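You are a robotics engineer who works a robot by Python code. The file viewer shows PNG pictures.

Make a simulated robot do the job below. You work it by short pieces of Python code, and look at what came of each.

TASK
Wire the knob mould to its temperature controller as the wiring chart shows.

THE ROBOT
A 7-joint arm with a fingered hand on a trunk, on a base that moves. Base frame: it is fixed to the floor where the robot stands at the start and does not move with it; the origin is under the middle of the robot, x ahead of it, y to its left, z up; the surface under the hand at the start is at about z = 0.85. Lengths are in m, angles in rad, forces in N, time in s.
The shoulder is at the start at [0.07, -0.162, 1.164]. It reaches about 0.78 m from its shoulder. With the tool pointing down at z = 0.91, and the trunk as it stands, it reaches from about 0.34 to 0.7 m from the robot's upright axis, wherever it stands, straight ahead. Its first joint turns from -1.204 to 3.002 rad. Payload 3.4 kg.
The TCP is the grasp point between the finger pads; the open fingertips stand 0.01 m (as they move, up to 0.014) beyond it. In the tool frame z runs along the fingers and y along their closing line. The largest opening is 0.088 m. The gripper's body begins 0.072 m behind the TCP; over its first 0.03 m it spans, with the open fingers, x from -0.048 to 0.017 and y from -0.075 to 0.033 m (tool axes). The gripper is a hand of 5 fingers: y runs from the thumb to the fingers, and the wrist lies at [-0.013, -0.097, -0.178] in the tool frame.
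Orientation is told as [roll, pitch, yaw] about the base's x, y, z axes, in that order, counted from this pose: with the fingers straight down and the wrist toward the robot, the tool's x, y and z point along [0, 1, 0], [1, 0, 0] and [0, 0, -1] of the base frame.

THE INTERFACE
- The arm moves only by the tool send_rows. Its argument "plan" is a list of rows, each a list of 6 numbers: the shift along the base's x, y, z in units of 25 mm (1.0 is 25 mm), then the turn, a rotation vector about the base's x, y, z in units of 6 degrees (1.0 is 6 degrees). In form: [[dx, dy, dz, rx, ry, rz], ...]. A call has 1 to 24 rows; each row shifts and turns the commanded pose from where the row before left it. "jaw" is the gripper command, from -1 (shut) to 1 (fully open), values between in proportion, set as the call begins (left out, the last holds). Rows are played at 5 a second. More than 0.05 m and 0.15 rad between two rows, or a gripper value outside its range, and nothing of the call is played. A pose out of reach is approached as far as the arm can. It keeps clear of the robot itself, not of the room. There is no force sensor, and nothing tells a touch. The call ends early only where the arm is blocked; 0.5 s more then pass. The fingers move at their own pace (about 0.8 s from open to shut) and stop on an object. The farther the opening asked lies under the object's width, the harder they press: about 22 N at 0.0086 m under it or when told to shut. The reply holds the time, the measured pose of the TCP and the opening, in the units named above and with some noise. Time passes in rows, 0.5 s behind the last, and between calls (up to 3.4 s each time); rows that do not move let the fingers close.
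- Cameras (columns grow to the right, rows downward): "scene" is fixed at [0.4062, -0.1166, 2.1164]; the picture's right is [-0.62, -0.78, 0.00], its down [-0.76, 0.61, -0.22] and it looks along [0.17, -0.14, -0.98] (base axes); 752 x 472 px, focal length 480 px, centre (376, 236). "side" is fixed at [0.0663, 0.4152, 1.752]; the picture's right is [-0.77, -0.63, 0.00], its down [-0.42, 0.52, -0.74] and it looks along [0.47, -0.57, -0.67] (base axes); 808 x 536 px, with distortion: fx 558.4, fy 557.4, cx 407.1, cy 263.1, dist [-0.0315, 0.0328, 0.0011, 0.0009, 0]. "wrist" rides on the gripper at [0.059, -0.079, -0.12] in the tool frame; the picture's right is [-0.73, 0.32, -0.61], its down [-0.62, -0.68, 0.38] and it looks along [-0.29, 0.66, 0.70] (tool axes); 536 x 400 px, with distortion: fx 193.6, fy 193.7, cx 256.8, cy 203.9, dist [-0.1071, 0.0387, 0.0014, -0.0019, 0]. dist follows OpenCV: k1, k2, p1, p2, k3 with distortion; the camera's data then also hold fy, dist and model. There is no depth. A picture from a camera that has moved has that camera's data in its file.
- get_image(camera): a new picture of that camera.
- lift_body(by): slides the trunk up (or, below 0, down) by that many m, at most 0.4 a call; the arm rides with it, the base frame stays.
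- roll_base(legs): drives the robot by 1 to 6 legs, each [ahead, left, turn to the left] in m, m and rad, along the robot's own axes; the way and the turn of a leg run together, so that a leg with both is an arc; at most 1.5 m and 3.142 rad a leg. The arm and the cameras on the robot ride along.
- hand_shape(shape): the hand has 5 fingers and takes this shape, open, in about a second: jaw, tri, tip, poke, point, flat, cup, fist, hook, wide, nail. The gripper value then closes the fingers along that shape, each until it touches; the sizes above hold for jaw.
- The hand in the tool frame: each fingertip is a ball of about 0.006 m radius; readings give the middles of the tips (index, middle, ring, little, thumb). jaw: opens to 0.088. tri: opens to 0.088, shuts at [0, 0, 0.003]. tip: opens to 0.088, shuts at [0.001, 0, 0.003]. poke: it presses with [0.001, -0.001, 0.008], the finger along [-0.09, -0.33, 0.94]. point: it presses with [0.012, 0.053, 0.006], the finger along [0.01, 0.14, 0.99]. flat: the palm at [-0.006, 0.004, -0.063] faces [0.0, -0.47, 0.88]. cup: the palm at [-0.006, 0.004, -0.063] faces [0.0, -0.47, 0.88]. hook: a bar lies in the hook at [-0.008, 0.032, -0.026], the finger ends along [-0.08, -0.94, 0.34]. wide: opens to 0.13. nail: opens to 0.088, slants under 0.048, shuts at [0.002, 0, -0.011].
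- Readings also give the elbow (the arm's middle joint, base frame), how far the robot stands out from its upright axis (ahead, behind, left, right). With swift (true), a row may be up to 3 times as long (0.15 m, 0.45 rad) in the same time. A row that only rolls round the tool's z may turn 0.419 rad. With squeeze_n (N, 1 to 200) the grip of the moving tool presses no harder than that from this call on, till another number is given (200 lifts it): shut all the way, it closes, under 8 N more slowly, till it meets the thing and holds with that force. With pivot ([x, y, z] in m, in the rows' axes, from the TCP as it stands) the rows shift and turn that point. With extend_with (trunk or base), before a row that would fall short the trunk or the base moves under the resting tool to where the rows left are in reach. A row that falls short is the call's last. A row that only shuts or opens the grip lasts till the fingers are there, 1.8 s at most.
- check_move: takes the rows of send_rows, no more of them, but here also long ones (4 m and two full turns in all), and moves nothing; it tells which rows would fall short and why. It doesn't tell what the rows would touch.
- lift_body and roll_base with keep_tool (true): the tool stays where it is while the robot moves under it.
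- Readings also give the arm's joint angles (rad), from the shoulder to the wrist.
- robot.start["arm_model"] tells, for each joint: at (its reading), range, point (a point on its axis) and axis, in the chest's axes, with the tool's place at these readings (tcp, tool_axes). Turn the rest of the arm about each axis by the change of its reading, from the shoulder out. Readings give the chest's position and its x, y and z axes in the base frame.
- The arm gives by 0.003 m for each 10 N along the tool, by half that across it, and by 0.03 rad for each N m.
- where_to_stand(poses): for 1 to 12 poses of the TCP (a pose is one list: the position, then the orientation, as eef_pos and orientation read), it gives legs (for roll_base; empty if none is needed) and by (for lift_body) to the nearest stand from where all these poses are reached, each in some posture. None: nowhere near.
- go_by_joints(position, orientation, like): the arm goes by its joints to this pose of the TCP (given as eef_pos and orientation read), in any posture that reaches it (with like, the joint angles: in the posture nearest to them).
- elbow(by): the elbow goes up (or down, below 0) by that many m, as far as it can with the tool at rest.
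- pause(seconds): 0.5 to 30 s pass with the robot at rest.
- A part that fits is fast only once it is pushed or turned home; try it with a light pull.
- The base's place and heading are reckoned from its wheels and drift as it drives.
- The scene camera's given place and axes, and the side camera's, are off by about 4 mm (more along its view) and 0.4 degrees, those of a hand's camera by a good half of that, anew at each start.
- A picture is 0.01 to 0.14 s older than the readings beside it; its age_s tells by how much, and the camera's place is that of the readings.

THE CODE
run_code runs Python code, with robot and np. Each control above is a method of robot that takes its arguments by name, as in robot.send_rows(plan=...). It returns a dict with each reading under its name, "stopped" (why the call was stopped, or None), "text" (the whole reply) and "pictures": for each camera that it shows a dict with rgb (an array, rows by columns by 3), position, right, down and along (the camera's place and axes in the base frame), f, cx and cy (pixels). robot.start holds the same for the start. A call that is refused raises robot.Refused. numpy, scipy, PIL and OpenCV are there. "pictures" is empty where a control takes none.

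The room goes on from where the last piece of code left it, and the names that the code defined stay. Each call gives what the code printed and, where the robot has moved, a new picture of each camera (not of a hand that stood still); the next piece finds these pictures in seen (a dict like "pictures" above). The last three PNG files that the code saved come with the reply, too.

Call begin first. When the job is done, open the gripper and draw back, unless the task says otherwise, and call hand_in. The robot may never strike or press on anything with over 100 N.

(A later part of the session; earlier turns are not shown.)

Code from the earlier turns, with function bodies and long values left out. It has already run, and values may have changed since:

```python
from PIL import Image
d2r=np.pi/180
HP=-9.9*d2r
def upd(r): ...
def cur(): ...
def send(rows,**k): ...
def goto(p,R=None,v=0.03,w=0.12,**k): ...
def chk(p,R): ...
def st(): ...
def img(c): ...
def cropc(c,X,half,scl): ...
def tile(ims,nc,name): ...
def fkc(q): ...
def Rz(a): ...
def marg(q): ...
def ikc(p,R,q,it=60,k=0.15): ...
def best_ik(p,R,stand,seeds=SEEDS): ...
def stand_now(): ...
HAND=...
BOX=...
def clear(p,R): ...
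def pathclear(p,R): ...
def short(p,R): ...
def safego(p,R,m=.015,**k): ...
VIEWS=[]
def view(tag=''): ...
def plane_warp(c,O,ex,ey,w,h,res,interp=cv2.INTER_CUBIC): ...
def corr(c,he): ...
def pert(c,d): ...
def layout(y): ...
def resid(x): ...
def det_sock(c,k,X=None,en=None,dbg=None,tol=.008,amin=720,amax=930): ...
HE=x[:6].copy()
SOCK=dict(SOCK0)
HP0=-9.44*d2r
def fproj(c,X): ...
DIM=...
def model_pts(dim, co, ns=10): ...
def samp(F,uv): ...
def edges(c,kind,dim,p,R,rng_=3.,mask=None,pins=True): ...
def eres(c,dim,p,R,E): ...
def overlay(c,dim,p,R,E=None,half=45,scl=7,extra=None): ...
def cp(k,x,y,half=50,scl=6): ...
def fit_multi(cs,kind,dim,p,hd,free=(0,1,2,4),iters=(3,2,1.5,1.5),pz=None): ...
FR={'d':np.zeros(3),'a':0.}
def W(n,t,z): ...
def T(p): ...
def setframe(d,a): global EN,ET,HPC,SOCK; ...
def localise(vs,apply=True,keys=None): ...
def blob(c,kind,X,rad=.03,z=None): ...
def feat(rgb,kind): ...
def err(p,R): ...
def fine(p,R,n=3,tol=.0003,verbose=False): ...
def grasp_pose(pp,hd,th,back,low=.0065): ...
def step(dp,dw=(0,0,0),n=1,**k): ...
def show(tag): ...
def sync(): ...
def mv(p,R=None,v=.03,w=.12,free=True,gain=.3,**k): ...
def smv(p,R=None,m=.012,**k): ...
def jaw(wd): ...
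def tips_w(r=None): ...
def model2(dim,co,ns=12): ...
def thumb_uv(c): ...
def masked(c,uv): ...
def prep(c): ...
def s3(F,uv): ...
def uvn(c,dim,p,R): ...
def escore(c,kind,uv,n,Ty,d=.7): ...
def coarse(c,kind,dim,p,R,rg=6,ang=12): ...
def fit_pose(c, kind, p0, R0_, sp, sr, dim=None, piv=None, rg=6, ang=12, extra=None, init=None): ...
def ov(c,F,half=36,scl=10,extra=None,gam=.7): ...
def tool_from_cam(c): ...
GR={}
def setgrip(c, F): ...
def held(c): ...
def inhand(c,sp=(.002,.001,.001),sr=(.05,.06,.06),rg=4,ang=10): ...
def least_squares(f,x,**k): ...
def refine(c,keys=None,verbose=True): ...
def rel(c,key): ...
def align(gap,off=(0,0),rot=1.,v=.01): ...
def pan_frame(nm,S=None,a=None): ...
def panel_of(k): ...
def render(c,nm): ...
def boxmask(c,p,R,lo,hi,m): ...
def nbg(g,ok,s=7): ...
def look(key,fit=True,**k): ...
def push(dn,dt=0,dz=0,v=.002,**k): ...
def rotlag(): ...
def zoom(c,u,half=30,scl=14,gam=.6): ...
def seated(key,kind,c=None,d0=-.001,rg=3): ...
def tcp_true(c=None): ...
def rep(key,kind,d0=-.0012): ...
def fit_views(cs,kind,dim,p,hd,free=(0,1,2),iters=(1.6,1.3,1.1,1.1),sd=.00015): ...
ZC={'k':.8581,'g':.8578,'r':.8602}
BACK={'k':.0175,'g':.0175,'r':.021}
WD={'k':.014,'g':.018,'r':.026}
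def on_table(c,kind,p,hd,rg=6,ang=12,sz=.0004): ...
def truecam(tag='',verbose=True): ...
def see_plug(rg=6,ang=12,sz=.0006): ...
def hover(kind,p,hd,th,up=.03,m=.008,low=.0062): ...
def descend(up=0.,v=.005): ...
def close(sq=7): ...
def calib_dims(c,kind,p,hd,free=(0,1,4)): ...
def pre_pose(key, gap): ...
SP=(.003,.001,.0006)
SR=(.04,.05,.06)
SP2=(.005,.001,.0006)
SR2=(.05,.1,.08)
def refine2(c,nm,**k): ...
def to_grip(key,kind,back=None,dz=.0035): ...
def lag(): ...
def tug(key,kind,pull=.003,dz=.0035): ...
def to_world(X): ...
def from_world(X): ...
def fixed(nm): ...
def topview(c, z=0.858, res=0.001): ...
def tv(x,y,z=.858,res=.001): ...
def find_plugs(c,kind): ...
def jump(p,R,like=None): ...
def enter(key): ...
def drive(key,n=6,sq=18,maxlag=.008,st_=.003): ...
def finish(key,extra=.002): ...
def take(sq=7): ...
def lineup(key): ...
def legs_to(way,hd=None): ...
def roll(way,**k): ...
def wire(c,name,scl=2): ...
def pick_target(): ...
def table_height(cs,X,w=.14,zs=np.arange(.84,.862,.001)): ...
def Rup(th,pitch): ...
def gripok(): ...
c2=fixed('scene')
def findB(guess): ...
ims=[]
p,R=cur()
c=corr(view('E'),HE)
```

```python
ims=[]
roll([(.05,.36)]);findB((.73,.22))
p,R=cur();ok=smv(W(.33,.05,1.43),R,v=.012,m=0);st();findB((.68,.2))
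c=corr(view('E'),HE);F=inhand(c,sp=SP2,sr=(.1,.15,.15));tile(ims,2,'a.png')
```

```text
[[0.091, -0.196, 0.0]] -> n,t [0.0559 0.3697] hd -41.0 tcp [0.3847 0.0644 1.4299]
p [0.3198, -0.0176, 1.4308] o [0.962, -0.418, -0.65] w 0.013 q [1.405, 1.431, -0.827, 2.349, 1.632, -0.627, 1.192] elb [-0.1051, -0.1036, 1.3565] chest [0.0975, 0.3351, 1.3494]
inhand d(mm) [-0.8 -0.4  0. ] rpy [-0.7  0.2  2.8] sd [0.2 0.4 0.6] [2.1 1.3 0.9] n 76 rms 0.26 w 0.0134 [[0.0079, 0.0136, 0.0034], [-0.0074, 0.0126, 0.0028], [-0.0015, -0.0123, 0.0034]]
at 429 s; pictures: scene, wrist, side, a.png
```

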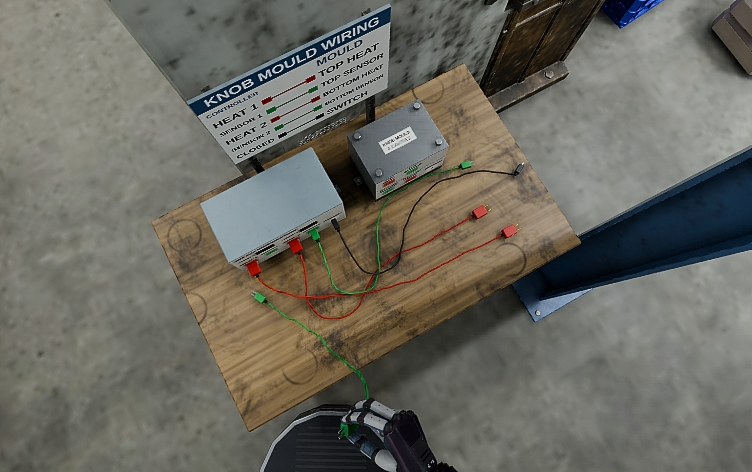

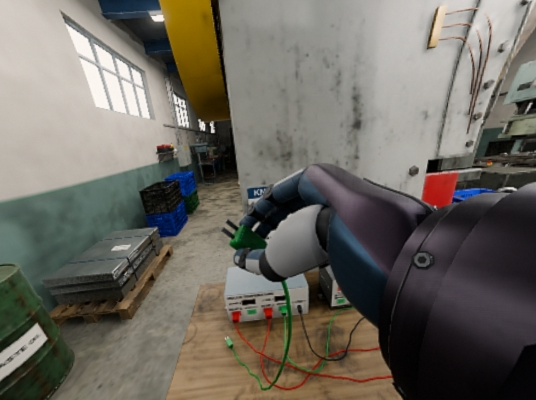

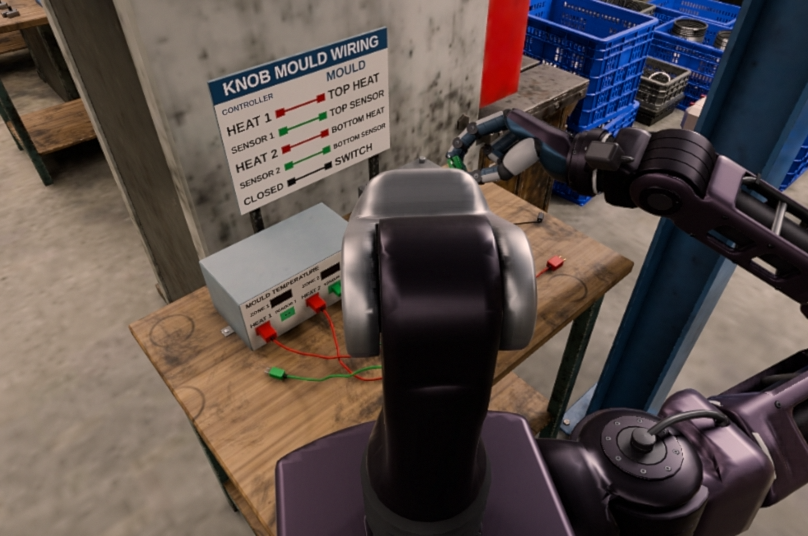

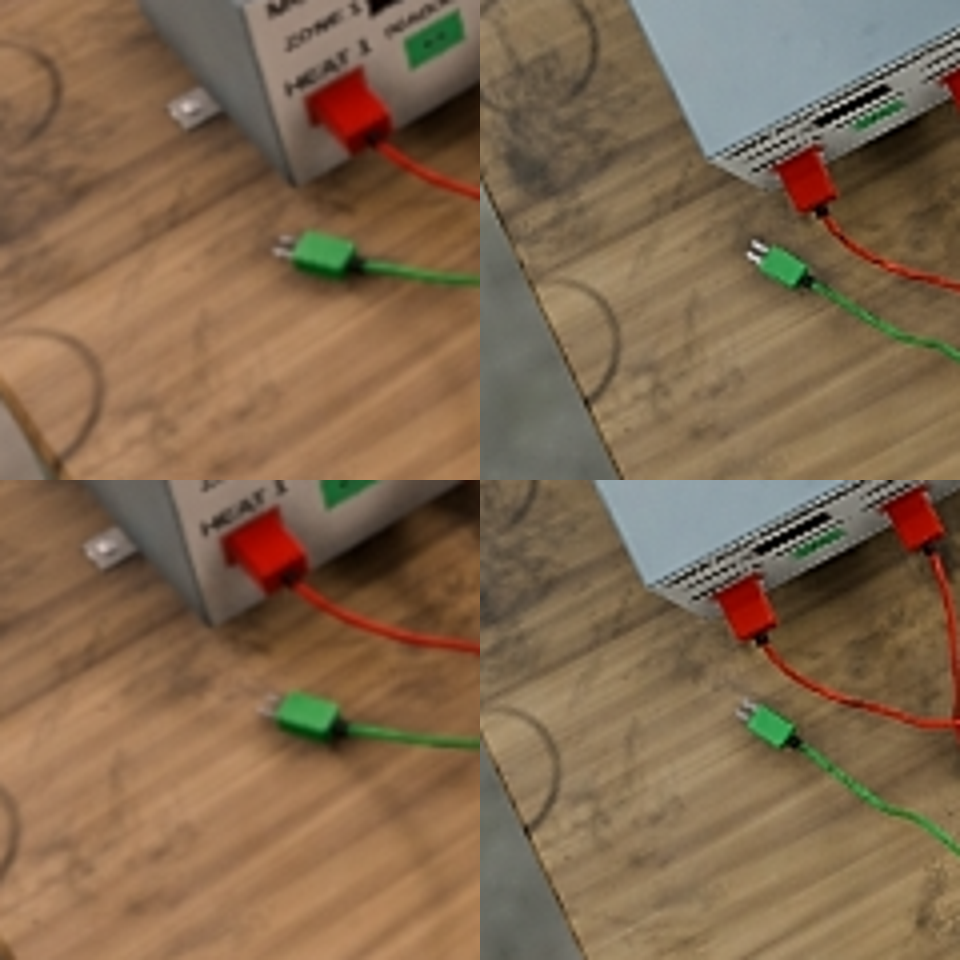

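```python
def Rlay(hd,th,pitch=0): return Rz((hd-80)*d2r)@Rup(th,pitch)
ims=[]
for p,R in[(W(.44,-.01,1.33),Rlay(55,48,18)),(W(.49,-.05,1.21),Rlay(60,40,12)),(W(.48,-.06,1.11),Rlay(65,32,6))]:
    if not smv(p,R,v=.012,m=0): break
    ims.append(Image.fromarray(topview(fixed('scene'))).crop((0,200,700,760)))
st();tile(ims,3,'a.png')
```

```text
p [0.4493, -0.1525, 1.11] o [0.559, -0.107, -0.436] w 0.0108 q [1.03, 0.853, -1.101, 1.461, 1.607, -0.721, 0.234] elb [0.0526, -0.1207, 1.2518] chest [0.0989, 0.3351, 1.3547]
at 439 s; pictures: scene, wrist, side
```

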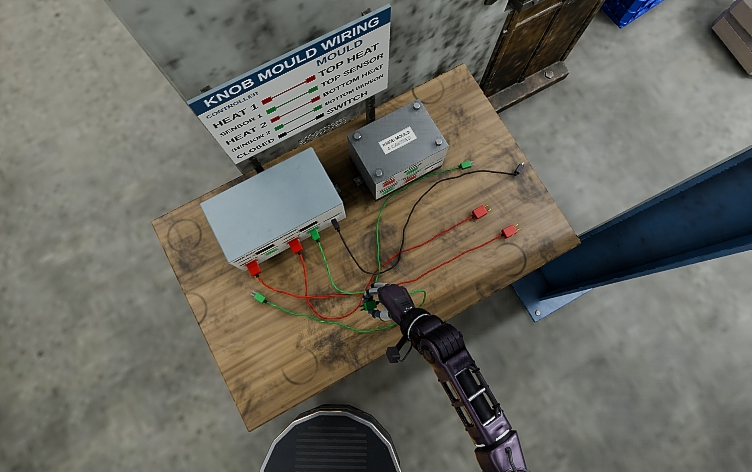

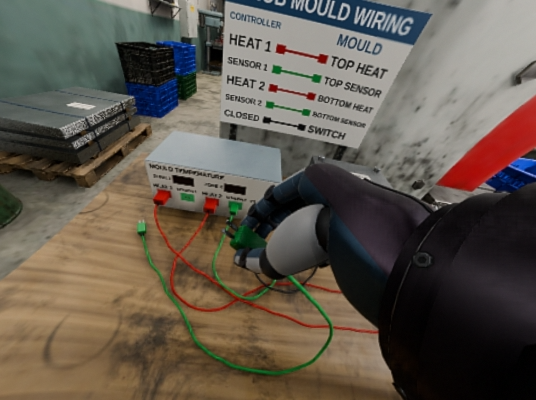

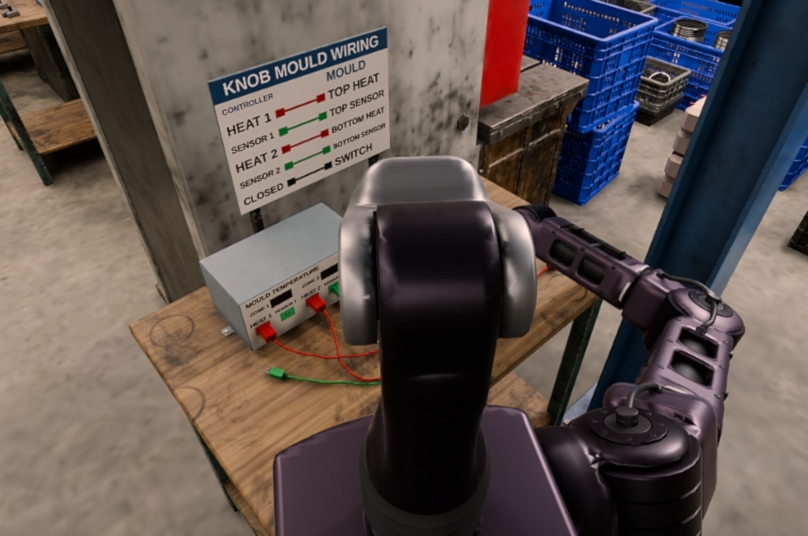

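```python
ims=[]
for p,R in[(W(.47,.04,1.04),Rlay(72,22,3)),(W(.465,.13,.95),Rlay(78,10,0)),(W(.47,.19,.885),Rlay(80,2,0))]:
    if not smv(p,R,v=.012,m=0): break
    ims.append(Image.fromarray(topview(fixed('scene'))).crop((0,200,700,760)))
st();c=corr(view('E'),HE);F=inhand(c,sp=SP2,sr=(.1,.15,.15));tile(ims,3,'a.png')
```

```text
p [0.4806, 0.0941, 0.8851] o [0.034, 0.0, -0.175] w 0.0115 q [0.712, 0.318, -1.436, 1.531, 0.283, -0.909, 0.906] elb [0.1512, -0.0154, 1.1281] chest [0.0983, 0.3368, 1.3547]
inhand d(mm) [-0.8  0.2 -0.2] rpy [-3.1  4.2 -1.7] sd [0.2 0.4 0.5] [2.3 2.  1.3] n 67 rms 0.49 w 0.0115 [[0.0077, 0.0131, 0.0026], [-0.0076, 0.0137, 0.0028], [-0.0011, -0.0135, 0.003]]
at 449 s; pictures: scene, wrist, side
```

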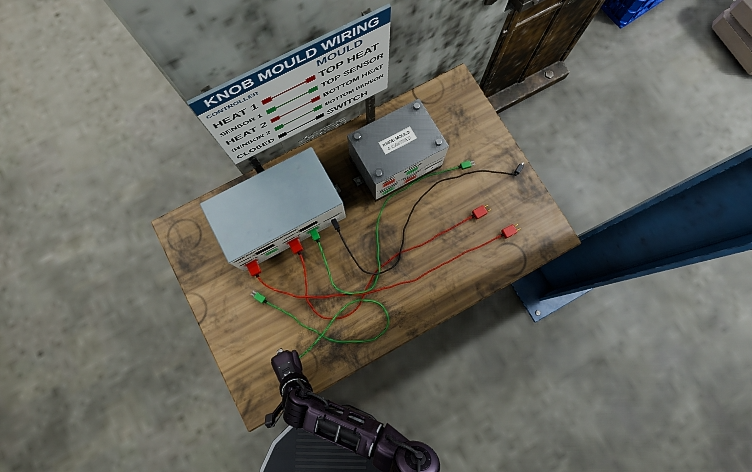

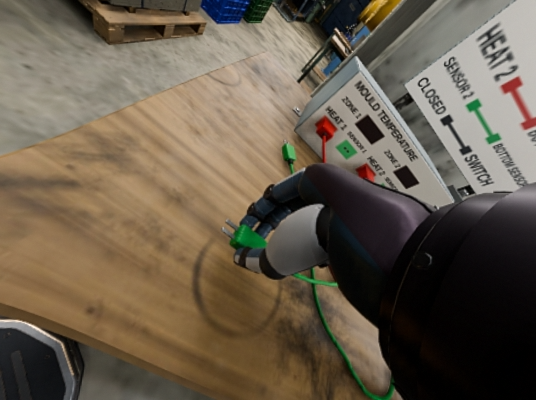

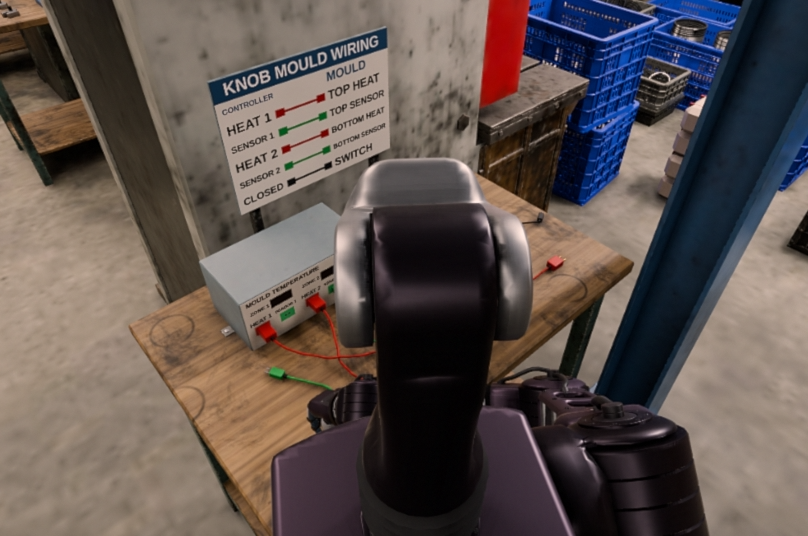

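```python
ims=[]
for p,R in[(W(.48,.12,.96),Rlay(75,10,0)),(W(.50,.02,1.06),Rlay(60,20,3)),(W(.50,-.08,1.12),Rlay(40,28,5))]:
    if not smv(p,R,v=.015,m=0): break
r=roll([(.07,.26)],keep_tool=True);r=roll([('turn',0.)],keep_tool=True);st()
Image.fromarray(topview(fixed('scene'))).save('a.png')
```

```text
[[0.069, -0.086, 0.0]] -> n,t [0.0688 0.2629] hd -40.9 tcp [ 0.499  -0.0783  1.1213]
[[0.0, 0.0, 0.714]] -> n,t [0.0653 0.2574] hd 0.9 tcp [ 0.5032 -0.0696  1.1201]
p [0.47, -0.1668, 1.1201] o [0.494, -0.09, -0.854] w 0.013 q [0.52, 1.923, -1.168, 2.334, 0.152, -0.698, 2.463] elb [0.1404, -0.2293, 1.4271] chest [0.0946, 0.2251, 1.3486]
at 465 s; pictures: scene, wrist, side, a.png
```

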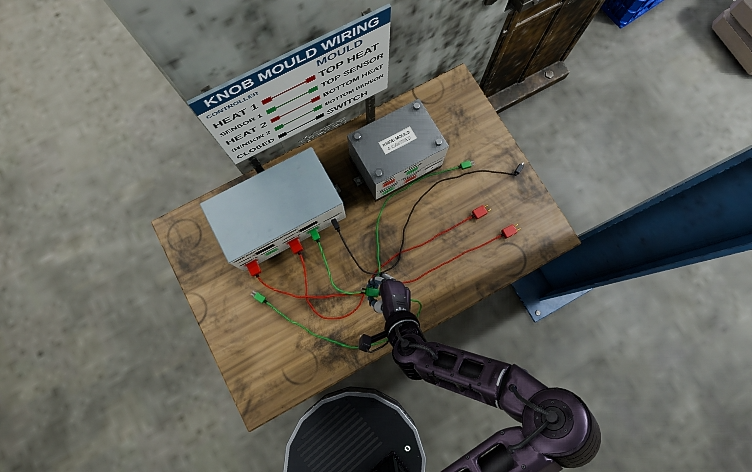

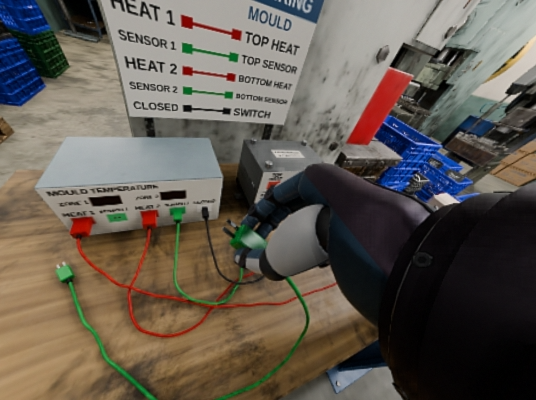

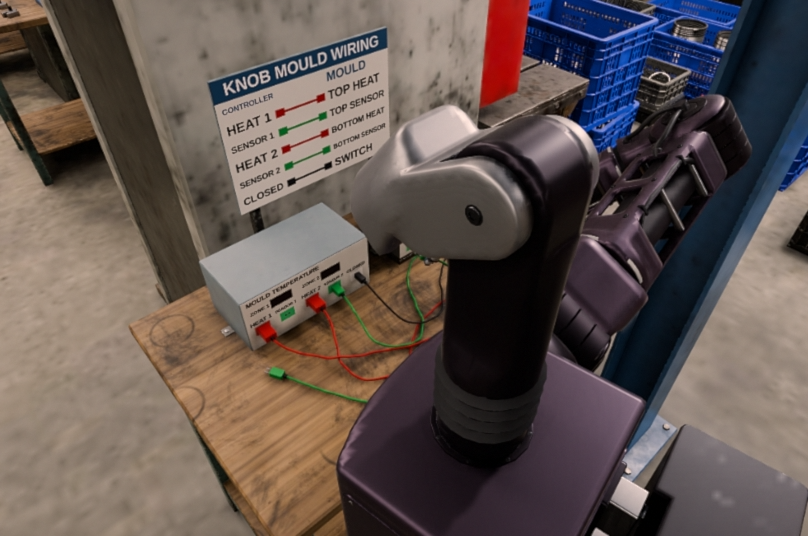

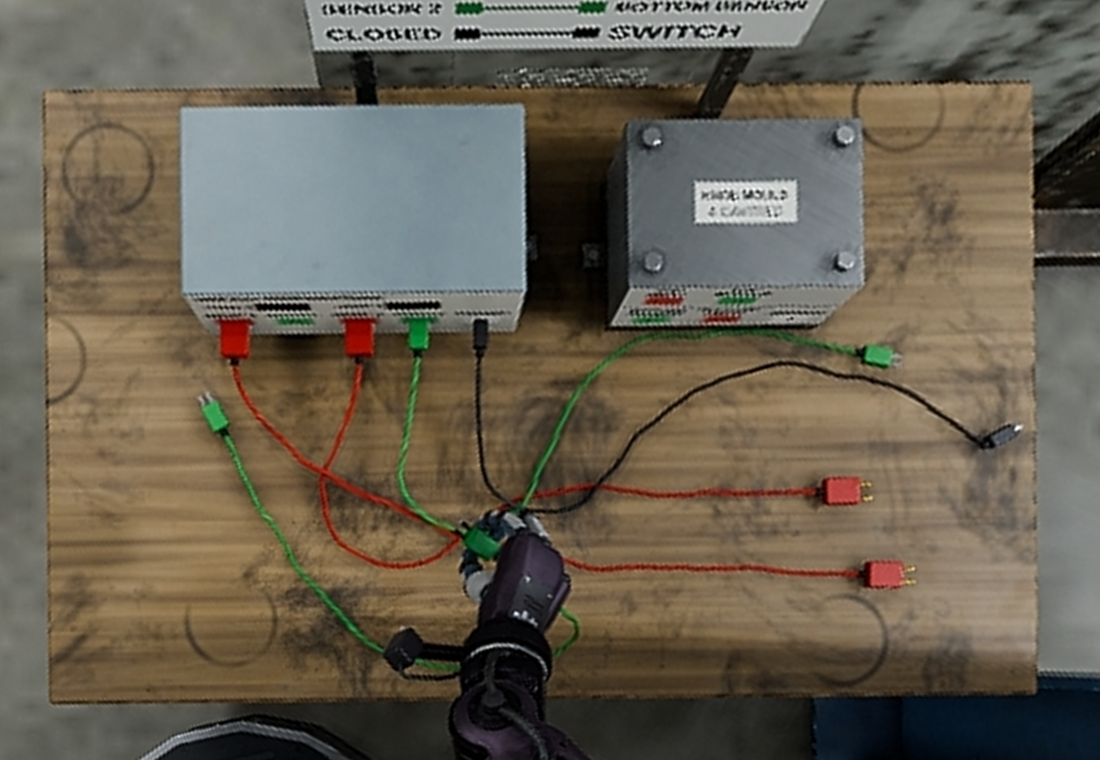

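```python
import inspect
names=['Rg','Rlay','cur','st','sync','mv','smv','short','clear','send','jaw','push','lag','best_ik','stand_now','jump','roll','view','corr','refine2','truecam','localise','setframe','fixed','topview','find_plugs','hover','see_plug','descend','take','pick_target','close','inhand','pre_pose','lineup','enter','drive','finish','rep','seated','to_grip','tug','W','T','blob','on_table','tile','zoom','cropc','ov']
names=['Rg','Rlay','cur','st','sync','mv','smv','short','clear','send','jaw','push','lag','best_ik','stand_now','jump','roll','view','corr']
names=['refine2','truecam','localise','tcp_true','look','align','held','setgrip','panel_of','img','tv']
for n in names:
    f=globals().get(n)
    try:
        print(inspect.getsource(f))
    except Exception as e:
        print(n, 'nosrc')
print(FR,HP/d2r,HP0/d2r,DIM,ZC,WD,BACK,SP,SR,SP2,SR2)
print({k:np.round(T(v),4).tolist() for k,v in SOCK.items()})
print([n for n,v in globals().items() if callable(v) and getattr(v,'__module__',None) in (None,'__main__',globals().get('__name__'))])
```

```text
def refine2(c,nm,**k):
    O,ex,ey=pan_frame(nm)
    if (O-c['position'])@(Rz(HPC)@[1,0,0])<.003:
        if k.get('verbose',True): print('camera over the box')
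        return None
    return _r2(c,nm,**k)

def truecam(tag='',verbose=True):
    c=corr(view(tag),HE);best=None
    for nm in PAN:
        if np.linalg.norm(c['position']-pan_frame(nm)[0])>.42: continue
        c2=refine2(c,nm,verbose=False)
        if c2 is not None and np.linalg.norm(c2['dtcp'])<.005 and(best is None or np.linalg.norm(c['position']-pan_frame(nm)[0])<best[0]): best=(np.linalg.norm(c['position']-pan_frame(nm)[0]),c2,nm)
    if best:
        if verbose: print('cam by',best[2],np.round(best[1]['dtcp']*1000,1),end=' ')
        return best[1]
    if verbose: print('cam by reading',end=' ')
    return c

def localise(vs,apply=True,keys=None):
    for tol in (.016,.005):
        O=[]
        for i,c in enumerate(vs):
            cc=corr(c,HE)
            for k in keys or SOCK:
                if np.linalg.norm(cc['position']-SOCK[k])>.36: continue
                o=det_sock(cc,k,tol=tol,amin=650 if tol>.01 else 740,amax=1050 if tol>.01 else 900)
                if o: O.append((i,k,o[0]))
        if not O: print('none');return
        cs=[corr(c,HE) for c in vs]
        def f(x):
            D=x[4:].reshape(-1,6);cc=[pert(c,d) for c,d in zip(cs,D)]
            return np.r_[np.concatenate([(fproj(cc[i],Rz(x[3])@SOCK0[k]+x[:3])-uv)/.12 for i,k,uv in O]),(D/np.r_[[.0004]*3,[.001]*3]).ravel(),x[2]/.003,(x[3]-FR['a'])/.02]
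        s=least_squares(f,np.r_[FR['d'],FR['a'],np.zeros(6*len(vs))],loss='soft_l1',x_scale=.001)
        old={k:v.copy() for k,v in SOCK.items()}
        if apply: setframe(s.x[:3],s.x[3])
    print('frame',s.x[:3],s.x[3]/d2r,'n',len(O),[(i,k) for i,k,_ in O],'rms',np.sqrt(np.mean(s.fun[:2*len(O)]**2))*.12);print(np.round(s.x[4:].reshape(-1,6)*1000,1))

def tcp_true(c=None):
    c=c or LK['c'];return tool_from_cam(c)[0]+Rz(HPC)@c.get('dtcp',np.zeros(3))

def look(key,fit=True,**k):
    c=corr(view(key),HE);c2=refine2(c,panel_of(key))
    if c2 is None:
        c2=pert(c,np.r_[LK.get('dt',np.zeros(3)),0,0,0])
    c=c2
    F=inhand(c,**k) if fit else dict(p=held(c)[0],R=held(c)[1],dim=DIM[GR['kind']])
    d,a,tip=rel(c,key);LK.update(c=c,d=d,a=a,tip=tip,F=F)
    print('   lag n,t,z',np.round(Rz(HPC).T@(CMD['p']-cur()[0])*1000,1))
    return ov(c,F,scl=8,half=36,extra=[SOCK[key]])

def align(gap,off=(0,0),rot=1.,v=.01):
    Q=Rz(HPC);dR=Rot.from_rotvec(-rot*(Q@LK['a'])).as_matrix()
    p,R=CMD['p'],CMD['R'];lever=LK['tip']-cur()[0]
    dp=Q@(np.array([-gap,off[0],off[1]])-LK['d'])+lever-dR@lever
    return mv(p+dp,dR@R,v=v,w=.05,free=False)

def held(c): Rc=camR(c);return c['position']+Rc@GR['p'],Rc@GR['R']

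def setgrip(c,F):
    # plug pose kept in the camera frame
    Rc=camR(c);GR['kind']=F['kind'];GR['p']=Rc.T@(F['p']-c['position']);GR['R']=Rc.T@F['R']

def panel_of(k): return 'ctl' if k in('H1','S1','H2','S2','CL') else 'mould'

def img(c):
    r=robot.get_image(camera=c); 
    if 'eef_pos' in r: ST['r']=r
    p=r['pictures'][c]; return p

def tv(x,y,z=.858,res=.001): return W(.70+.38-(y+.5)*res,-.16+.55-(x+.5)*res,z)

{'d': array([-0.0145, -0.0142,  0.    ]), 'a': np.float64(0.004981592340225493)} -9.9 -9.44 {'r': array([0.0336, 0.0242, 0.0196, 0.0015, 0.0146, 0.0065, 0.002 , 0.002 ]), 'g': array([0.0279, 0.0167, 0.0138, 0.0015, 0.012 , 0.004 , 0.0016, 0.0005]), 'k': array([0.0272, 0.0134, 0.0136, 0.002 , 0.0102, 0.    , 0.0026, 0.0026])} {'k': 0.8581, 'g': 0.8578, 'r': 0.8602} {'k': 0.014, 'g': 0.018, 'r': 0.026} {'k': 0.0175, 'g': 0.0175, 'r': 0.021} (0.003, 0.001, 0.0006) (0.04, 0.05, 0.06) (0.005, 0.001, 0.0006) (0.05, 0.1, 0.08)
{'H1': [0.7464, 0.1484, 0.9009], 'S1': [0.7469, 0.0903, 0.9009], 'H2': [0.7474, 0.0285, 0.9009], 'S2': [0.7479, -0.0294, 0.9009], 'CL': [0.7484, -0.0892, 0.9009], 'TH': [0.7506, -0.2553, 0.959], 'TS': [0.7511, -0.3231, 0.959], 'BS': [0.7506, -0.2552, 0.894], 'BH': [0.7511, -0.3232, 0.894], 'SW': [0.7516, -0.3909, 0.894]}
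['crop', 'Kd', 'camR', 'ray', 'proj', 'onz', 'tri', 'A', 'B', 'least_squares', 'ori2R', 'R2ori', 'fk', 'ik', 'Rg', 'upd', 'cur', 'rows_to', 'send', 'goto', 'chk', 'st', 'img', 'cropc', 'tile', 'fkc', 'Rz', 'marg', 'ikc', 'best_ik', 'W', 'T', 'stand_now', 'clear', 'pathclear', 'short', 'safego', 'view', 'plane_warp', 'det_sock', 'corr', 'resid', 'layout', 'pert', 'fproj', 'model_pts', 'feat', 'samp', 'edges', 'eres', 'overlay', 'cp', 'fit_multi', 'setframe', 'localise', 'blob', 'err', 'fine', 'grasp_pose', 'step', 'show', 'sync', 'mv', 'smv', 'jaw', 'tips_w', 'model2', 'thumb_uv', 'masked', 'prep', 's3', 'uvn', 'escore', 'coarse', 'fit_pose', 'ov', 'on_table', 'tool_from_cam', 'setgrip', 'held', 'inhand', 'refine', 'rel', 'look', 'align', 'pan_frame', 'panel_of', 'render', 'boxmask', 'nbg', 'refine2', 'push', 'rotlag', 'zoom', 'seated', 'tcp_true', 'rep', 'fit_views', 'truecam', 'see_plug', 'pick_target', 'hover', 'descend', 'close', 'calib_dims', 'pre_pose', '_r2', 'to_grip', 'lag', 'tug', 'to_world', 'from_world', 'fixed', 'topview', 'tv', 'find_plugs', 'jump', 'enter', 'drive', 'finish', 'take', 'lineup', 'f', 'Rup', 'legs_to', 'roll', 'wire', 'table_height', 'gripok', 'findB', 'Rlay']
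at 465 s; pictures: none, as the robot has not moved
```

```python
print(BOX,HAND)
v=view('x');st()
cs=fixed('scene');cd=fixed('side')
Image.fromarray(topview(cs).astype(np.uint8)).save('top1.png');Image.fromarray(topview(cd).astype(np.uint8)).save('top2.png')
Image.fromarray(v['rgb']).resize((1072,800)).save('w.png')
```

```text
{'ctl': ([0.7465, -0.135, 0], [0.92, 0.18, 0.992]), 'mould': ([0.75, -0.435, 0], [0.9, -0.215, 1.014]), 'table': ([0.37, -0.66, 0], [1.02, 0.35, 0.851]), 'chart': ([0.94, -0.38, 0.8], [1.0, 0.06, 1.34]), 'wall': ([1.03, -0.7, 0], [1.5, 0.3, 2.5]), 'pillar': ([0.05, -1.05, 0], [0.36, -0.72, 2.5])} [([0.007, 0.018, 0.003], 0.007), ([-0.008, 0.018, 0.003], 0.007), ([0, -0.019, 0.002], 0.007), ([0, 0.028, -0.025], 0.013), ([0, -0.028, -0.025], 0.013), ([-0.03, 0.01, -0.035], 0.018), ([-0.014, 0.015, -0.06], 0.035), ([-0.005, -0.025, -0.07], 0.027), ([-0.014, -0.02, -0.09], 0.038), ([-0.013, -0.06, -0.13], 0.04), ([-0.013, -0.097, -0.178], 0.05), ([0.064, -0.09, -0.132], 0.03)]
p [0.47, -0.1668, 1.1201] o [0.489, -0.09, -0.854] w 0.013 q [0.52, 1.923, -1.168, 2.334, 0.154, -0.698, 2.463] elb [0.1404, -0.2293, 1.4271] chest [0.0946, 0.2251, 1.3486]
at 466 s; pictures: scene, wrist, side, top1.png, top2.png, w.png
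```

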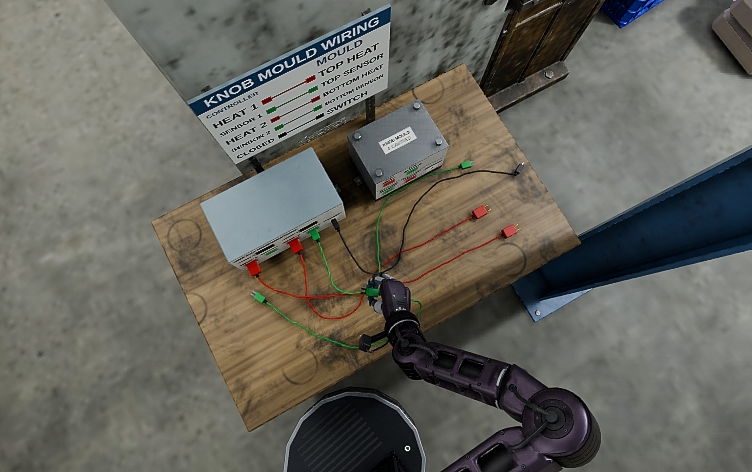

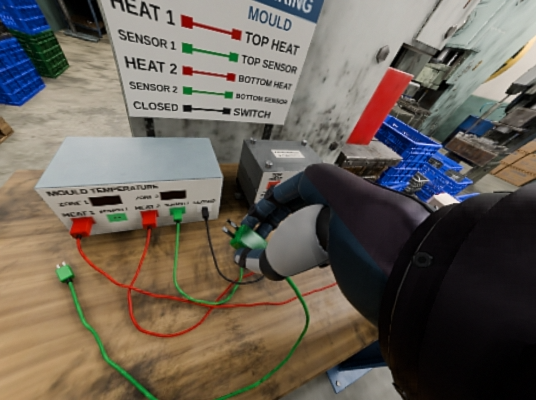

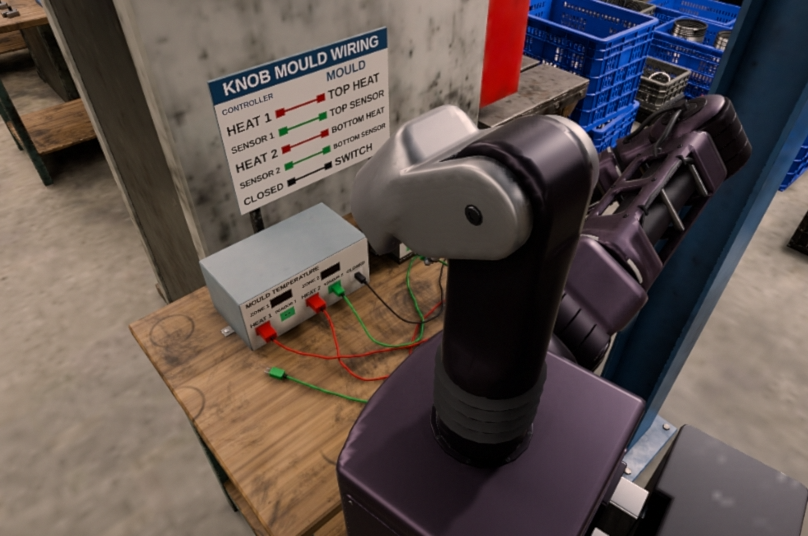

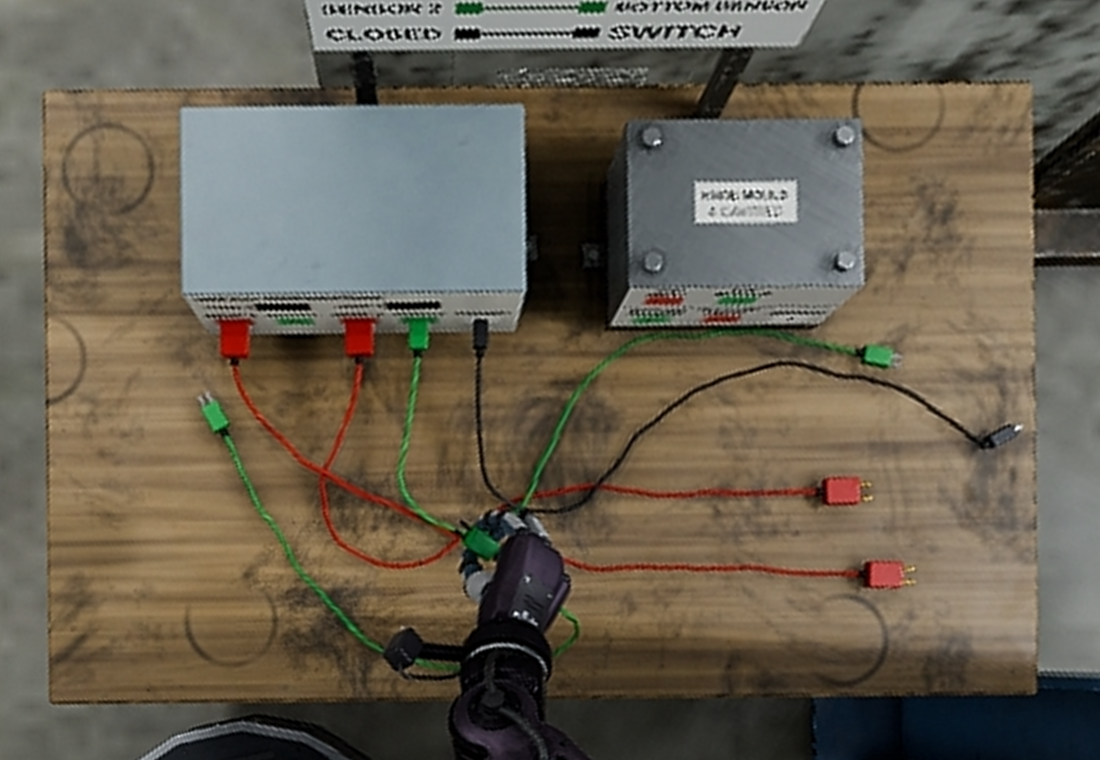

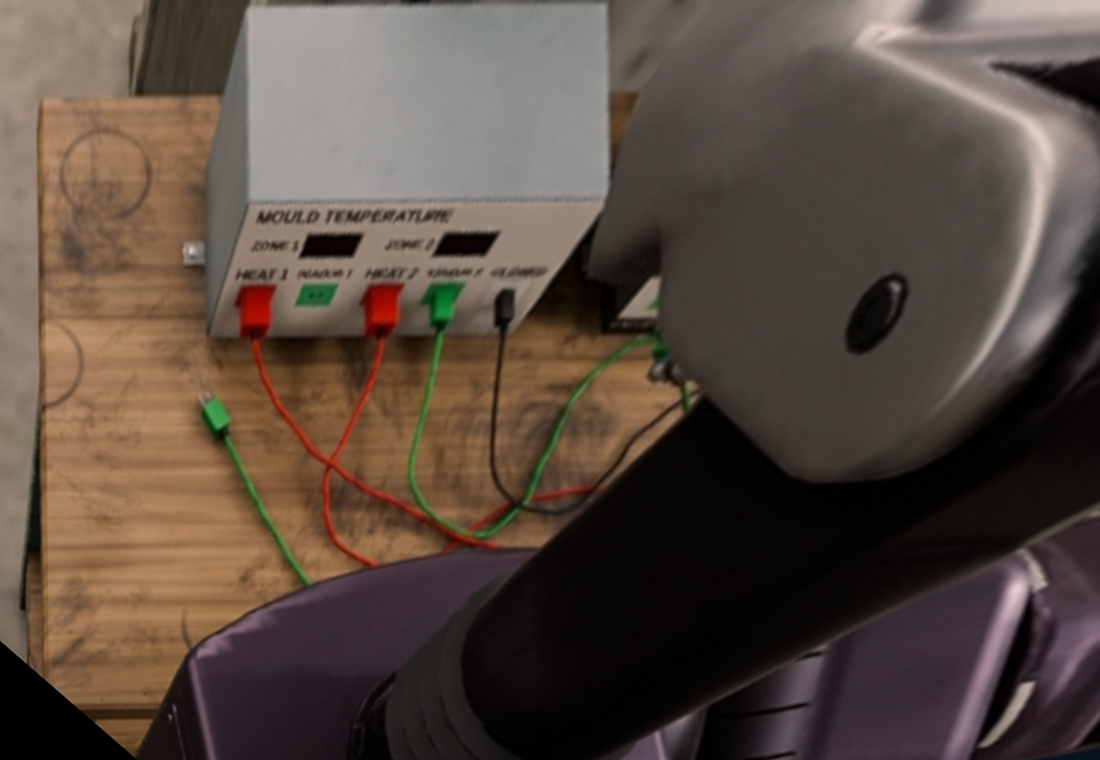

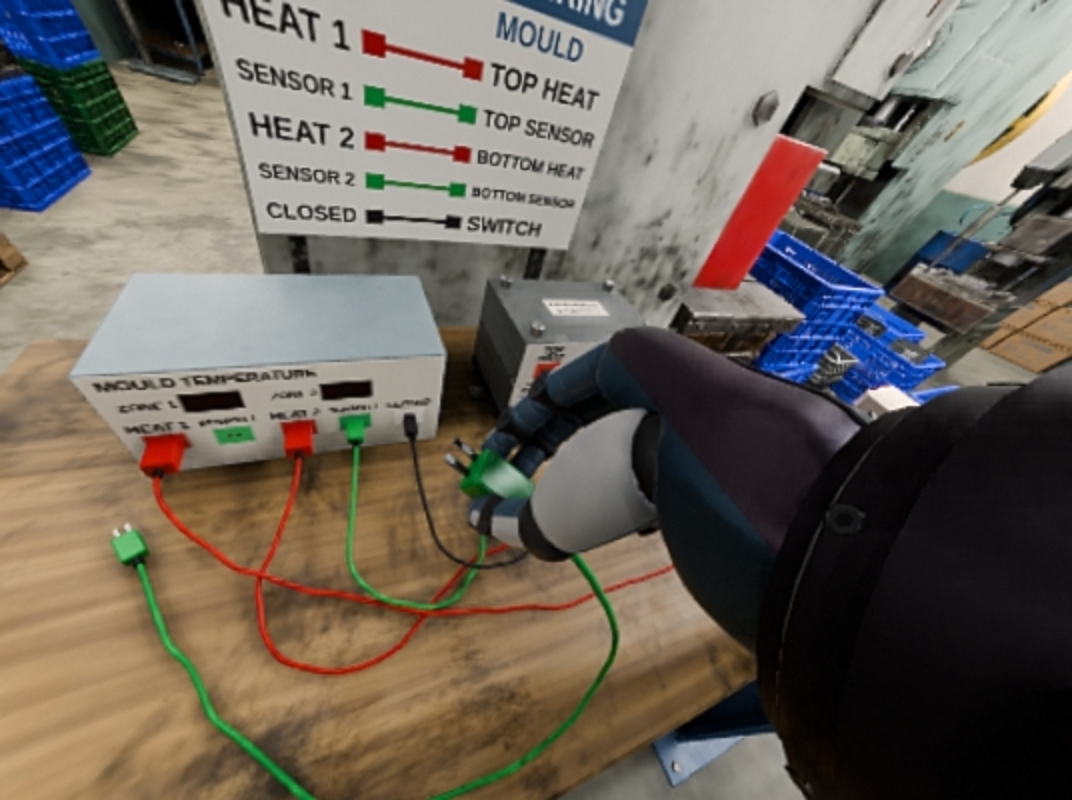

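```python
print([ (j['range']) for j in robot.start['arm_model']['joints']] if isinstance(robot.start['arm_model'],dict) and 'joints' in robot.start['arm_model'] else robot.start['arm_model'])
print(GR['kind'])
c=corr(VIEWS[-1],HE)
print(det_sock(c,'S1',tol=.035,amin=500,amax=1200), fproj(c,SOCK['S1']))
for hd in(-10,-30,-50):
  for pos in[(.47,-.28),(.47,-.2),(.55,-.27)]:
    for zt in(1.35,1.25):
      s=list(stand_now());s[3]=zt
      b=best_ik(W(*pos,.861),Rlay(hd,0),s);print(hd,pos,zt,round(b[0],2),np.round(b[1],2),np.round(T(b[2]),2))
```

```text
{'at': [0.60388, 2.15339, -0.12182, 1.60413, 2.15478, -1.40866, -0.04067], 'range': [[-1.15192, 2.96706], [-0.40143, 2.56563], [-2.56563, 2.56563], [0.03491, 2.51327], [-2.86234, 2.86234], [-1.41372, 1.41372], [-3.00197, 3.00197]], 'point': [[0.0705, -0.0923, 0.0002], [0.0705, -0.1588, 0.0004], [0.0415, -0.2361, 0.0425], [-0.001, -0.4184, 0.1546], [0.0648, -0.4454, 0.2068], [0.2219, -0.4521, 0.2893], [0.255, -0.4522, 0.2453]], 'axis': [[0.0, -1.0, 0.0024], [-0.8234, -0.0014, -0.5675], [-0.3122, -0.8339, 0.4551], [-0.3702, 0.5479, 0.7501], [0.8848, -0.0379, 0.4644], [-0.0319, -0.9993, -0.0208], [0.6016, -0.0026, -0.7988]], 'slides': [False, False, False, False, False, False, False], 'tcp': [0.3187, -0.4401, 0.1114], 'tool_axes': [[-0.0005, 1.0, -0.0036], [1.0, 0.0005, -0.0003], [-0.0003, -0.0036, -1.0]]}
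g
(array([116.9167, 217.0894]), np.float64(906.4)) [119.1601 215.0689]
-10 (0.47, -0.28) 1.35 0.51 [ 0.54  1.21 -1.4   1.08  0.8  -0.9   2.18] [ 0.29 -0.15  1.24]
-10 (0.47, -0.28) 1.25 0.32 [ 0.66  1.48 -1.37  1.45  0.85 -1.09  2.15] [ 0.26 -0.18  1.21]
-10 (0.47, -0.2) 1.35 0.32 [ 0.34  0.04  1.09  1.38  2.41  1.09 -2.34] [0.29 0.09 1.06]
-10 (0.47, -0.2) 1.25 0.3 [ 0.7  -0.07  1.39  1.71 -0.9  -1.12  0.31] [0.37 0.14 1.02]
-10 (0.55, -0.27) 1.35 0.52 [ 0.72  0.93 -1.37  0.59  0.9  -0.9   1.85] [ 0.35 -0.09  1.2 ]
-10 (0.55, -0.27) 1.25 0.29 [ 0.72  0.28  1.18  1.12  2.21  1.13 -2.49] [0.38 0.04 1.04]
-30 (0.47, -0.28) 1.35 0.35 [ 0.65  1.11 -1.46  0.89  1.02 -1.06  2.25] [ 0.31 -0.13  1.22]
-30 (0.47, -0.28) 1.25 0.34 [ 0.85  0.21  1.51  1.31 -1.24 -1.07  0.73] [0.4  0.06 1.06]
-30 (0.47, -0.2) 1.35 0.31 [ 0.56  0.04  1.29  1.23 -1.1  -1.11  1.1 ] [0.34 0.1  1.09]
-30 (0.47, -0.2) 1.25 0.35 [ 0.9  -0.05  1.54  1.57  1.84  1.05 -2.43] [0.41 0.14 1.06]
-30 (0.55, -0.27) 1.35 -0.02 [ 0.72  0.83 -1.11  0.44 -2.35  1.15 -1.19] [ 0.39 -0.02  1.18]
-30 (0.55, -0.27) 1.25 0.25 [ 0.88  0.33  1.3   0.89 -1.33 -1.16  1.1 ] [0.41 0.03 1.08]
-50 (0.47, -0.28) 1.35 0.23 [ 0.73  0.94 -1.49  0.52  1.25 -1.18  2.24] [ 0.34 -0.09  1.2 ]
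-50 (0.47, -0.28) 1.25 0.31 [ 1.01  0.3   1.66  1.09  1.49  1.1  -1.94] [0.42 0.04 1.1 ]
-50 (0.47, -0.2) 1.35 0.28 [ 0.76  0.12  1.53  1.01 -1.47 -1.13  1.47] [0.38 0.08 1.13]
-50 (0.47, -0.2) 1.25 0.38 [ 1.09  0.03  1.73  1.4   1.43  1.04 -1.98] [0.44 0.12 1.1 ]
-50 (0.55, -0.27) 1.35 -0.04 [ 0.7   0.82 -0.87  0.49  0.67 -1.4   2.15] [ 0.4  -0.03  1.2 ]
-50 (0.55, -0.27) 1.25 0.07 [ 0.98  0.55  1.25  0.39 -1.46 -1.35  1.67] [ 0.41 -0.03  1.12]
at 466 s; pictures: none, as the robot has not moved
```

```python
ims=[];sync()
p=W(.485,-.25,1.0);R=Rlay(5,12)
print(short(p,R),pathclear(p,R))
print(smv(p,R,v=.04,w=.15));print(gripok());st()
tile(ims,2,'a.png')
Image.fromarray(topview(fixed('scene')).astype(np.uint8)).save('top1.png')
```

```text
every row is in reach (np.float64(0.1374), 1, 'table')
True
inhand d(mm) [-1.6  0.1 -0.1] rpy [-3.2  5.8 -0.1] sd [0.2 0.4 0.5] [2.7 2.1 1.3] n 65 rms 0.45 w 0.0128 [[0.0085, 0.0117, 0.0024], [-0.0078, 0.0133, 0.0029], [-0.0021, -0.0126, 0.0021]]
[ 0.487  -0.2495  0.9991] [0.394, 1.663, -1.171, 1.733, 0.604, -0.862, 2.33]
True
p [0.424, -0.3415, 0.9991] o [0.211, 0.002, -1.485] w 0.0128 q [0.394, 1.663, -1.171, 1.733, 0.604, -0.862, 2.33] elb [0.1809, -0.2404, 1.3565] chest [0.0948, 0.2247, 1.3486]
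at 468 s; pictures: scene, wrist, side, a.png, top1.png
```

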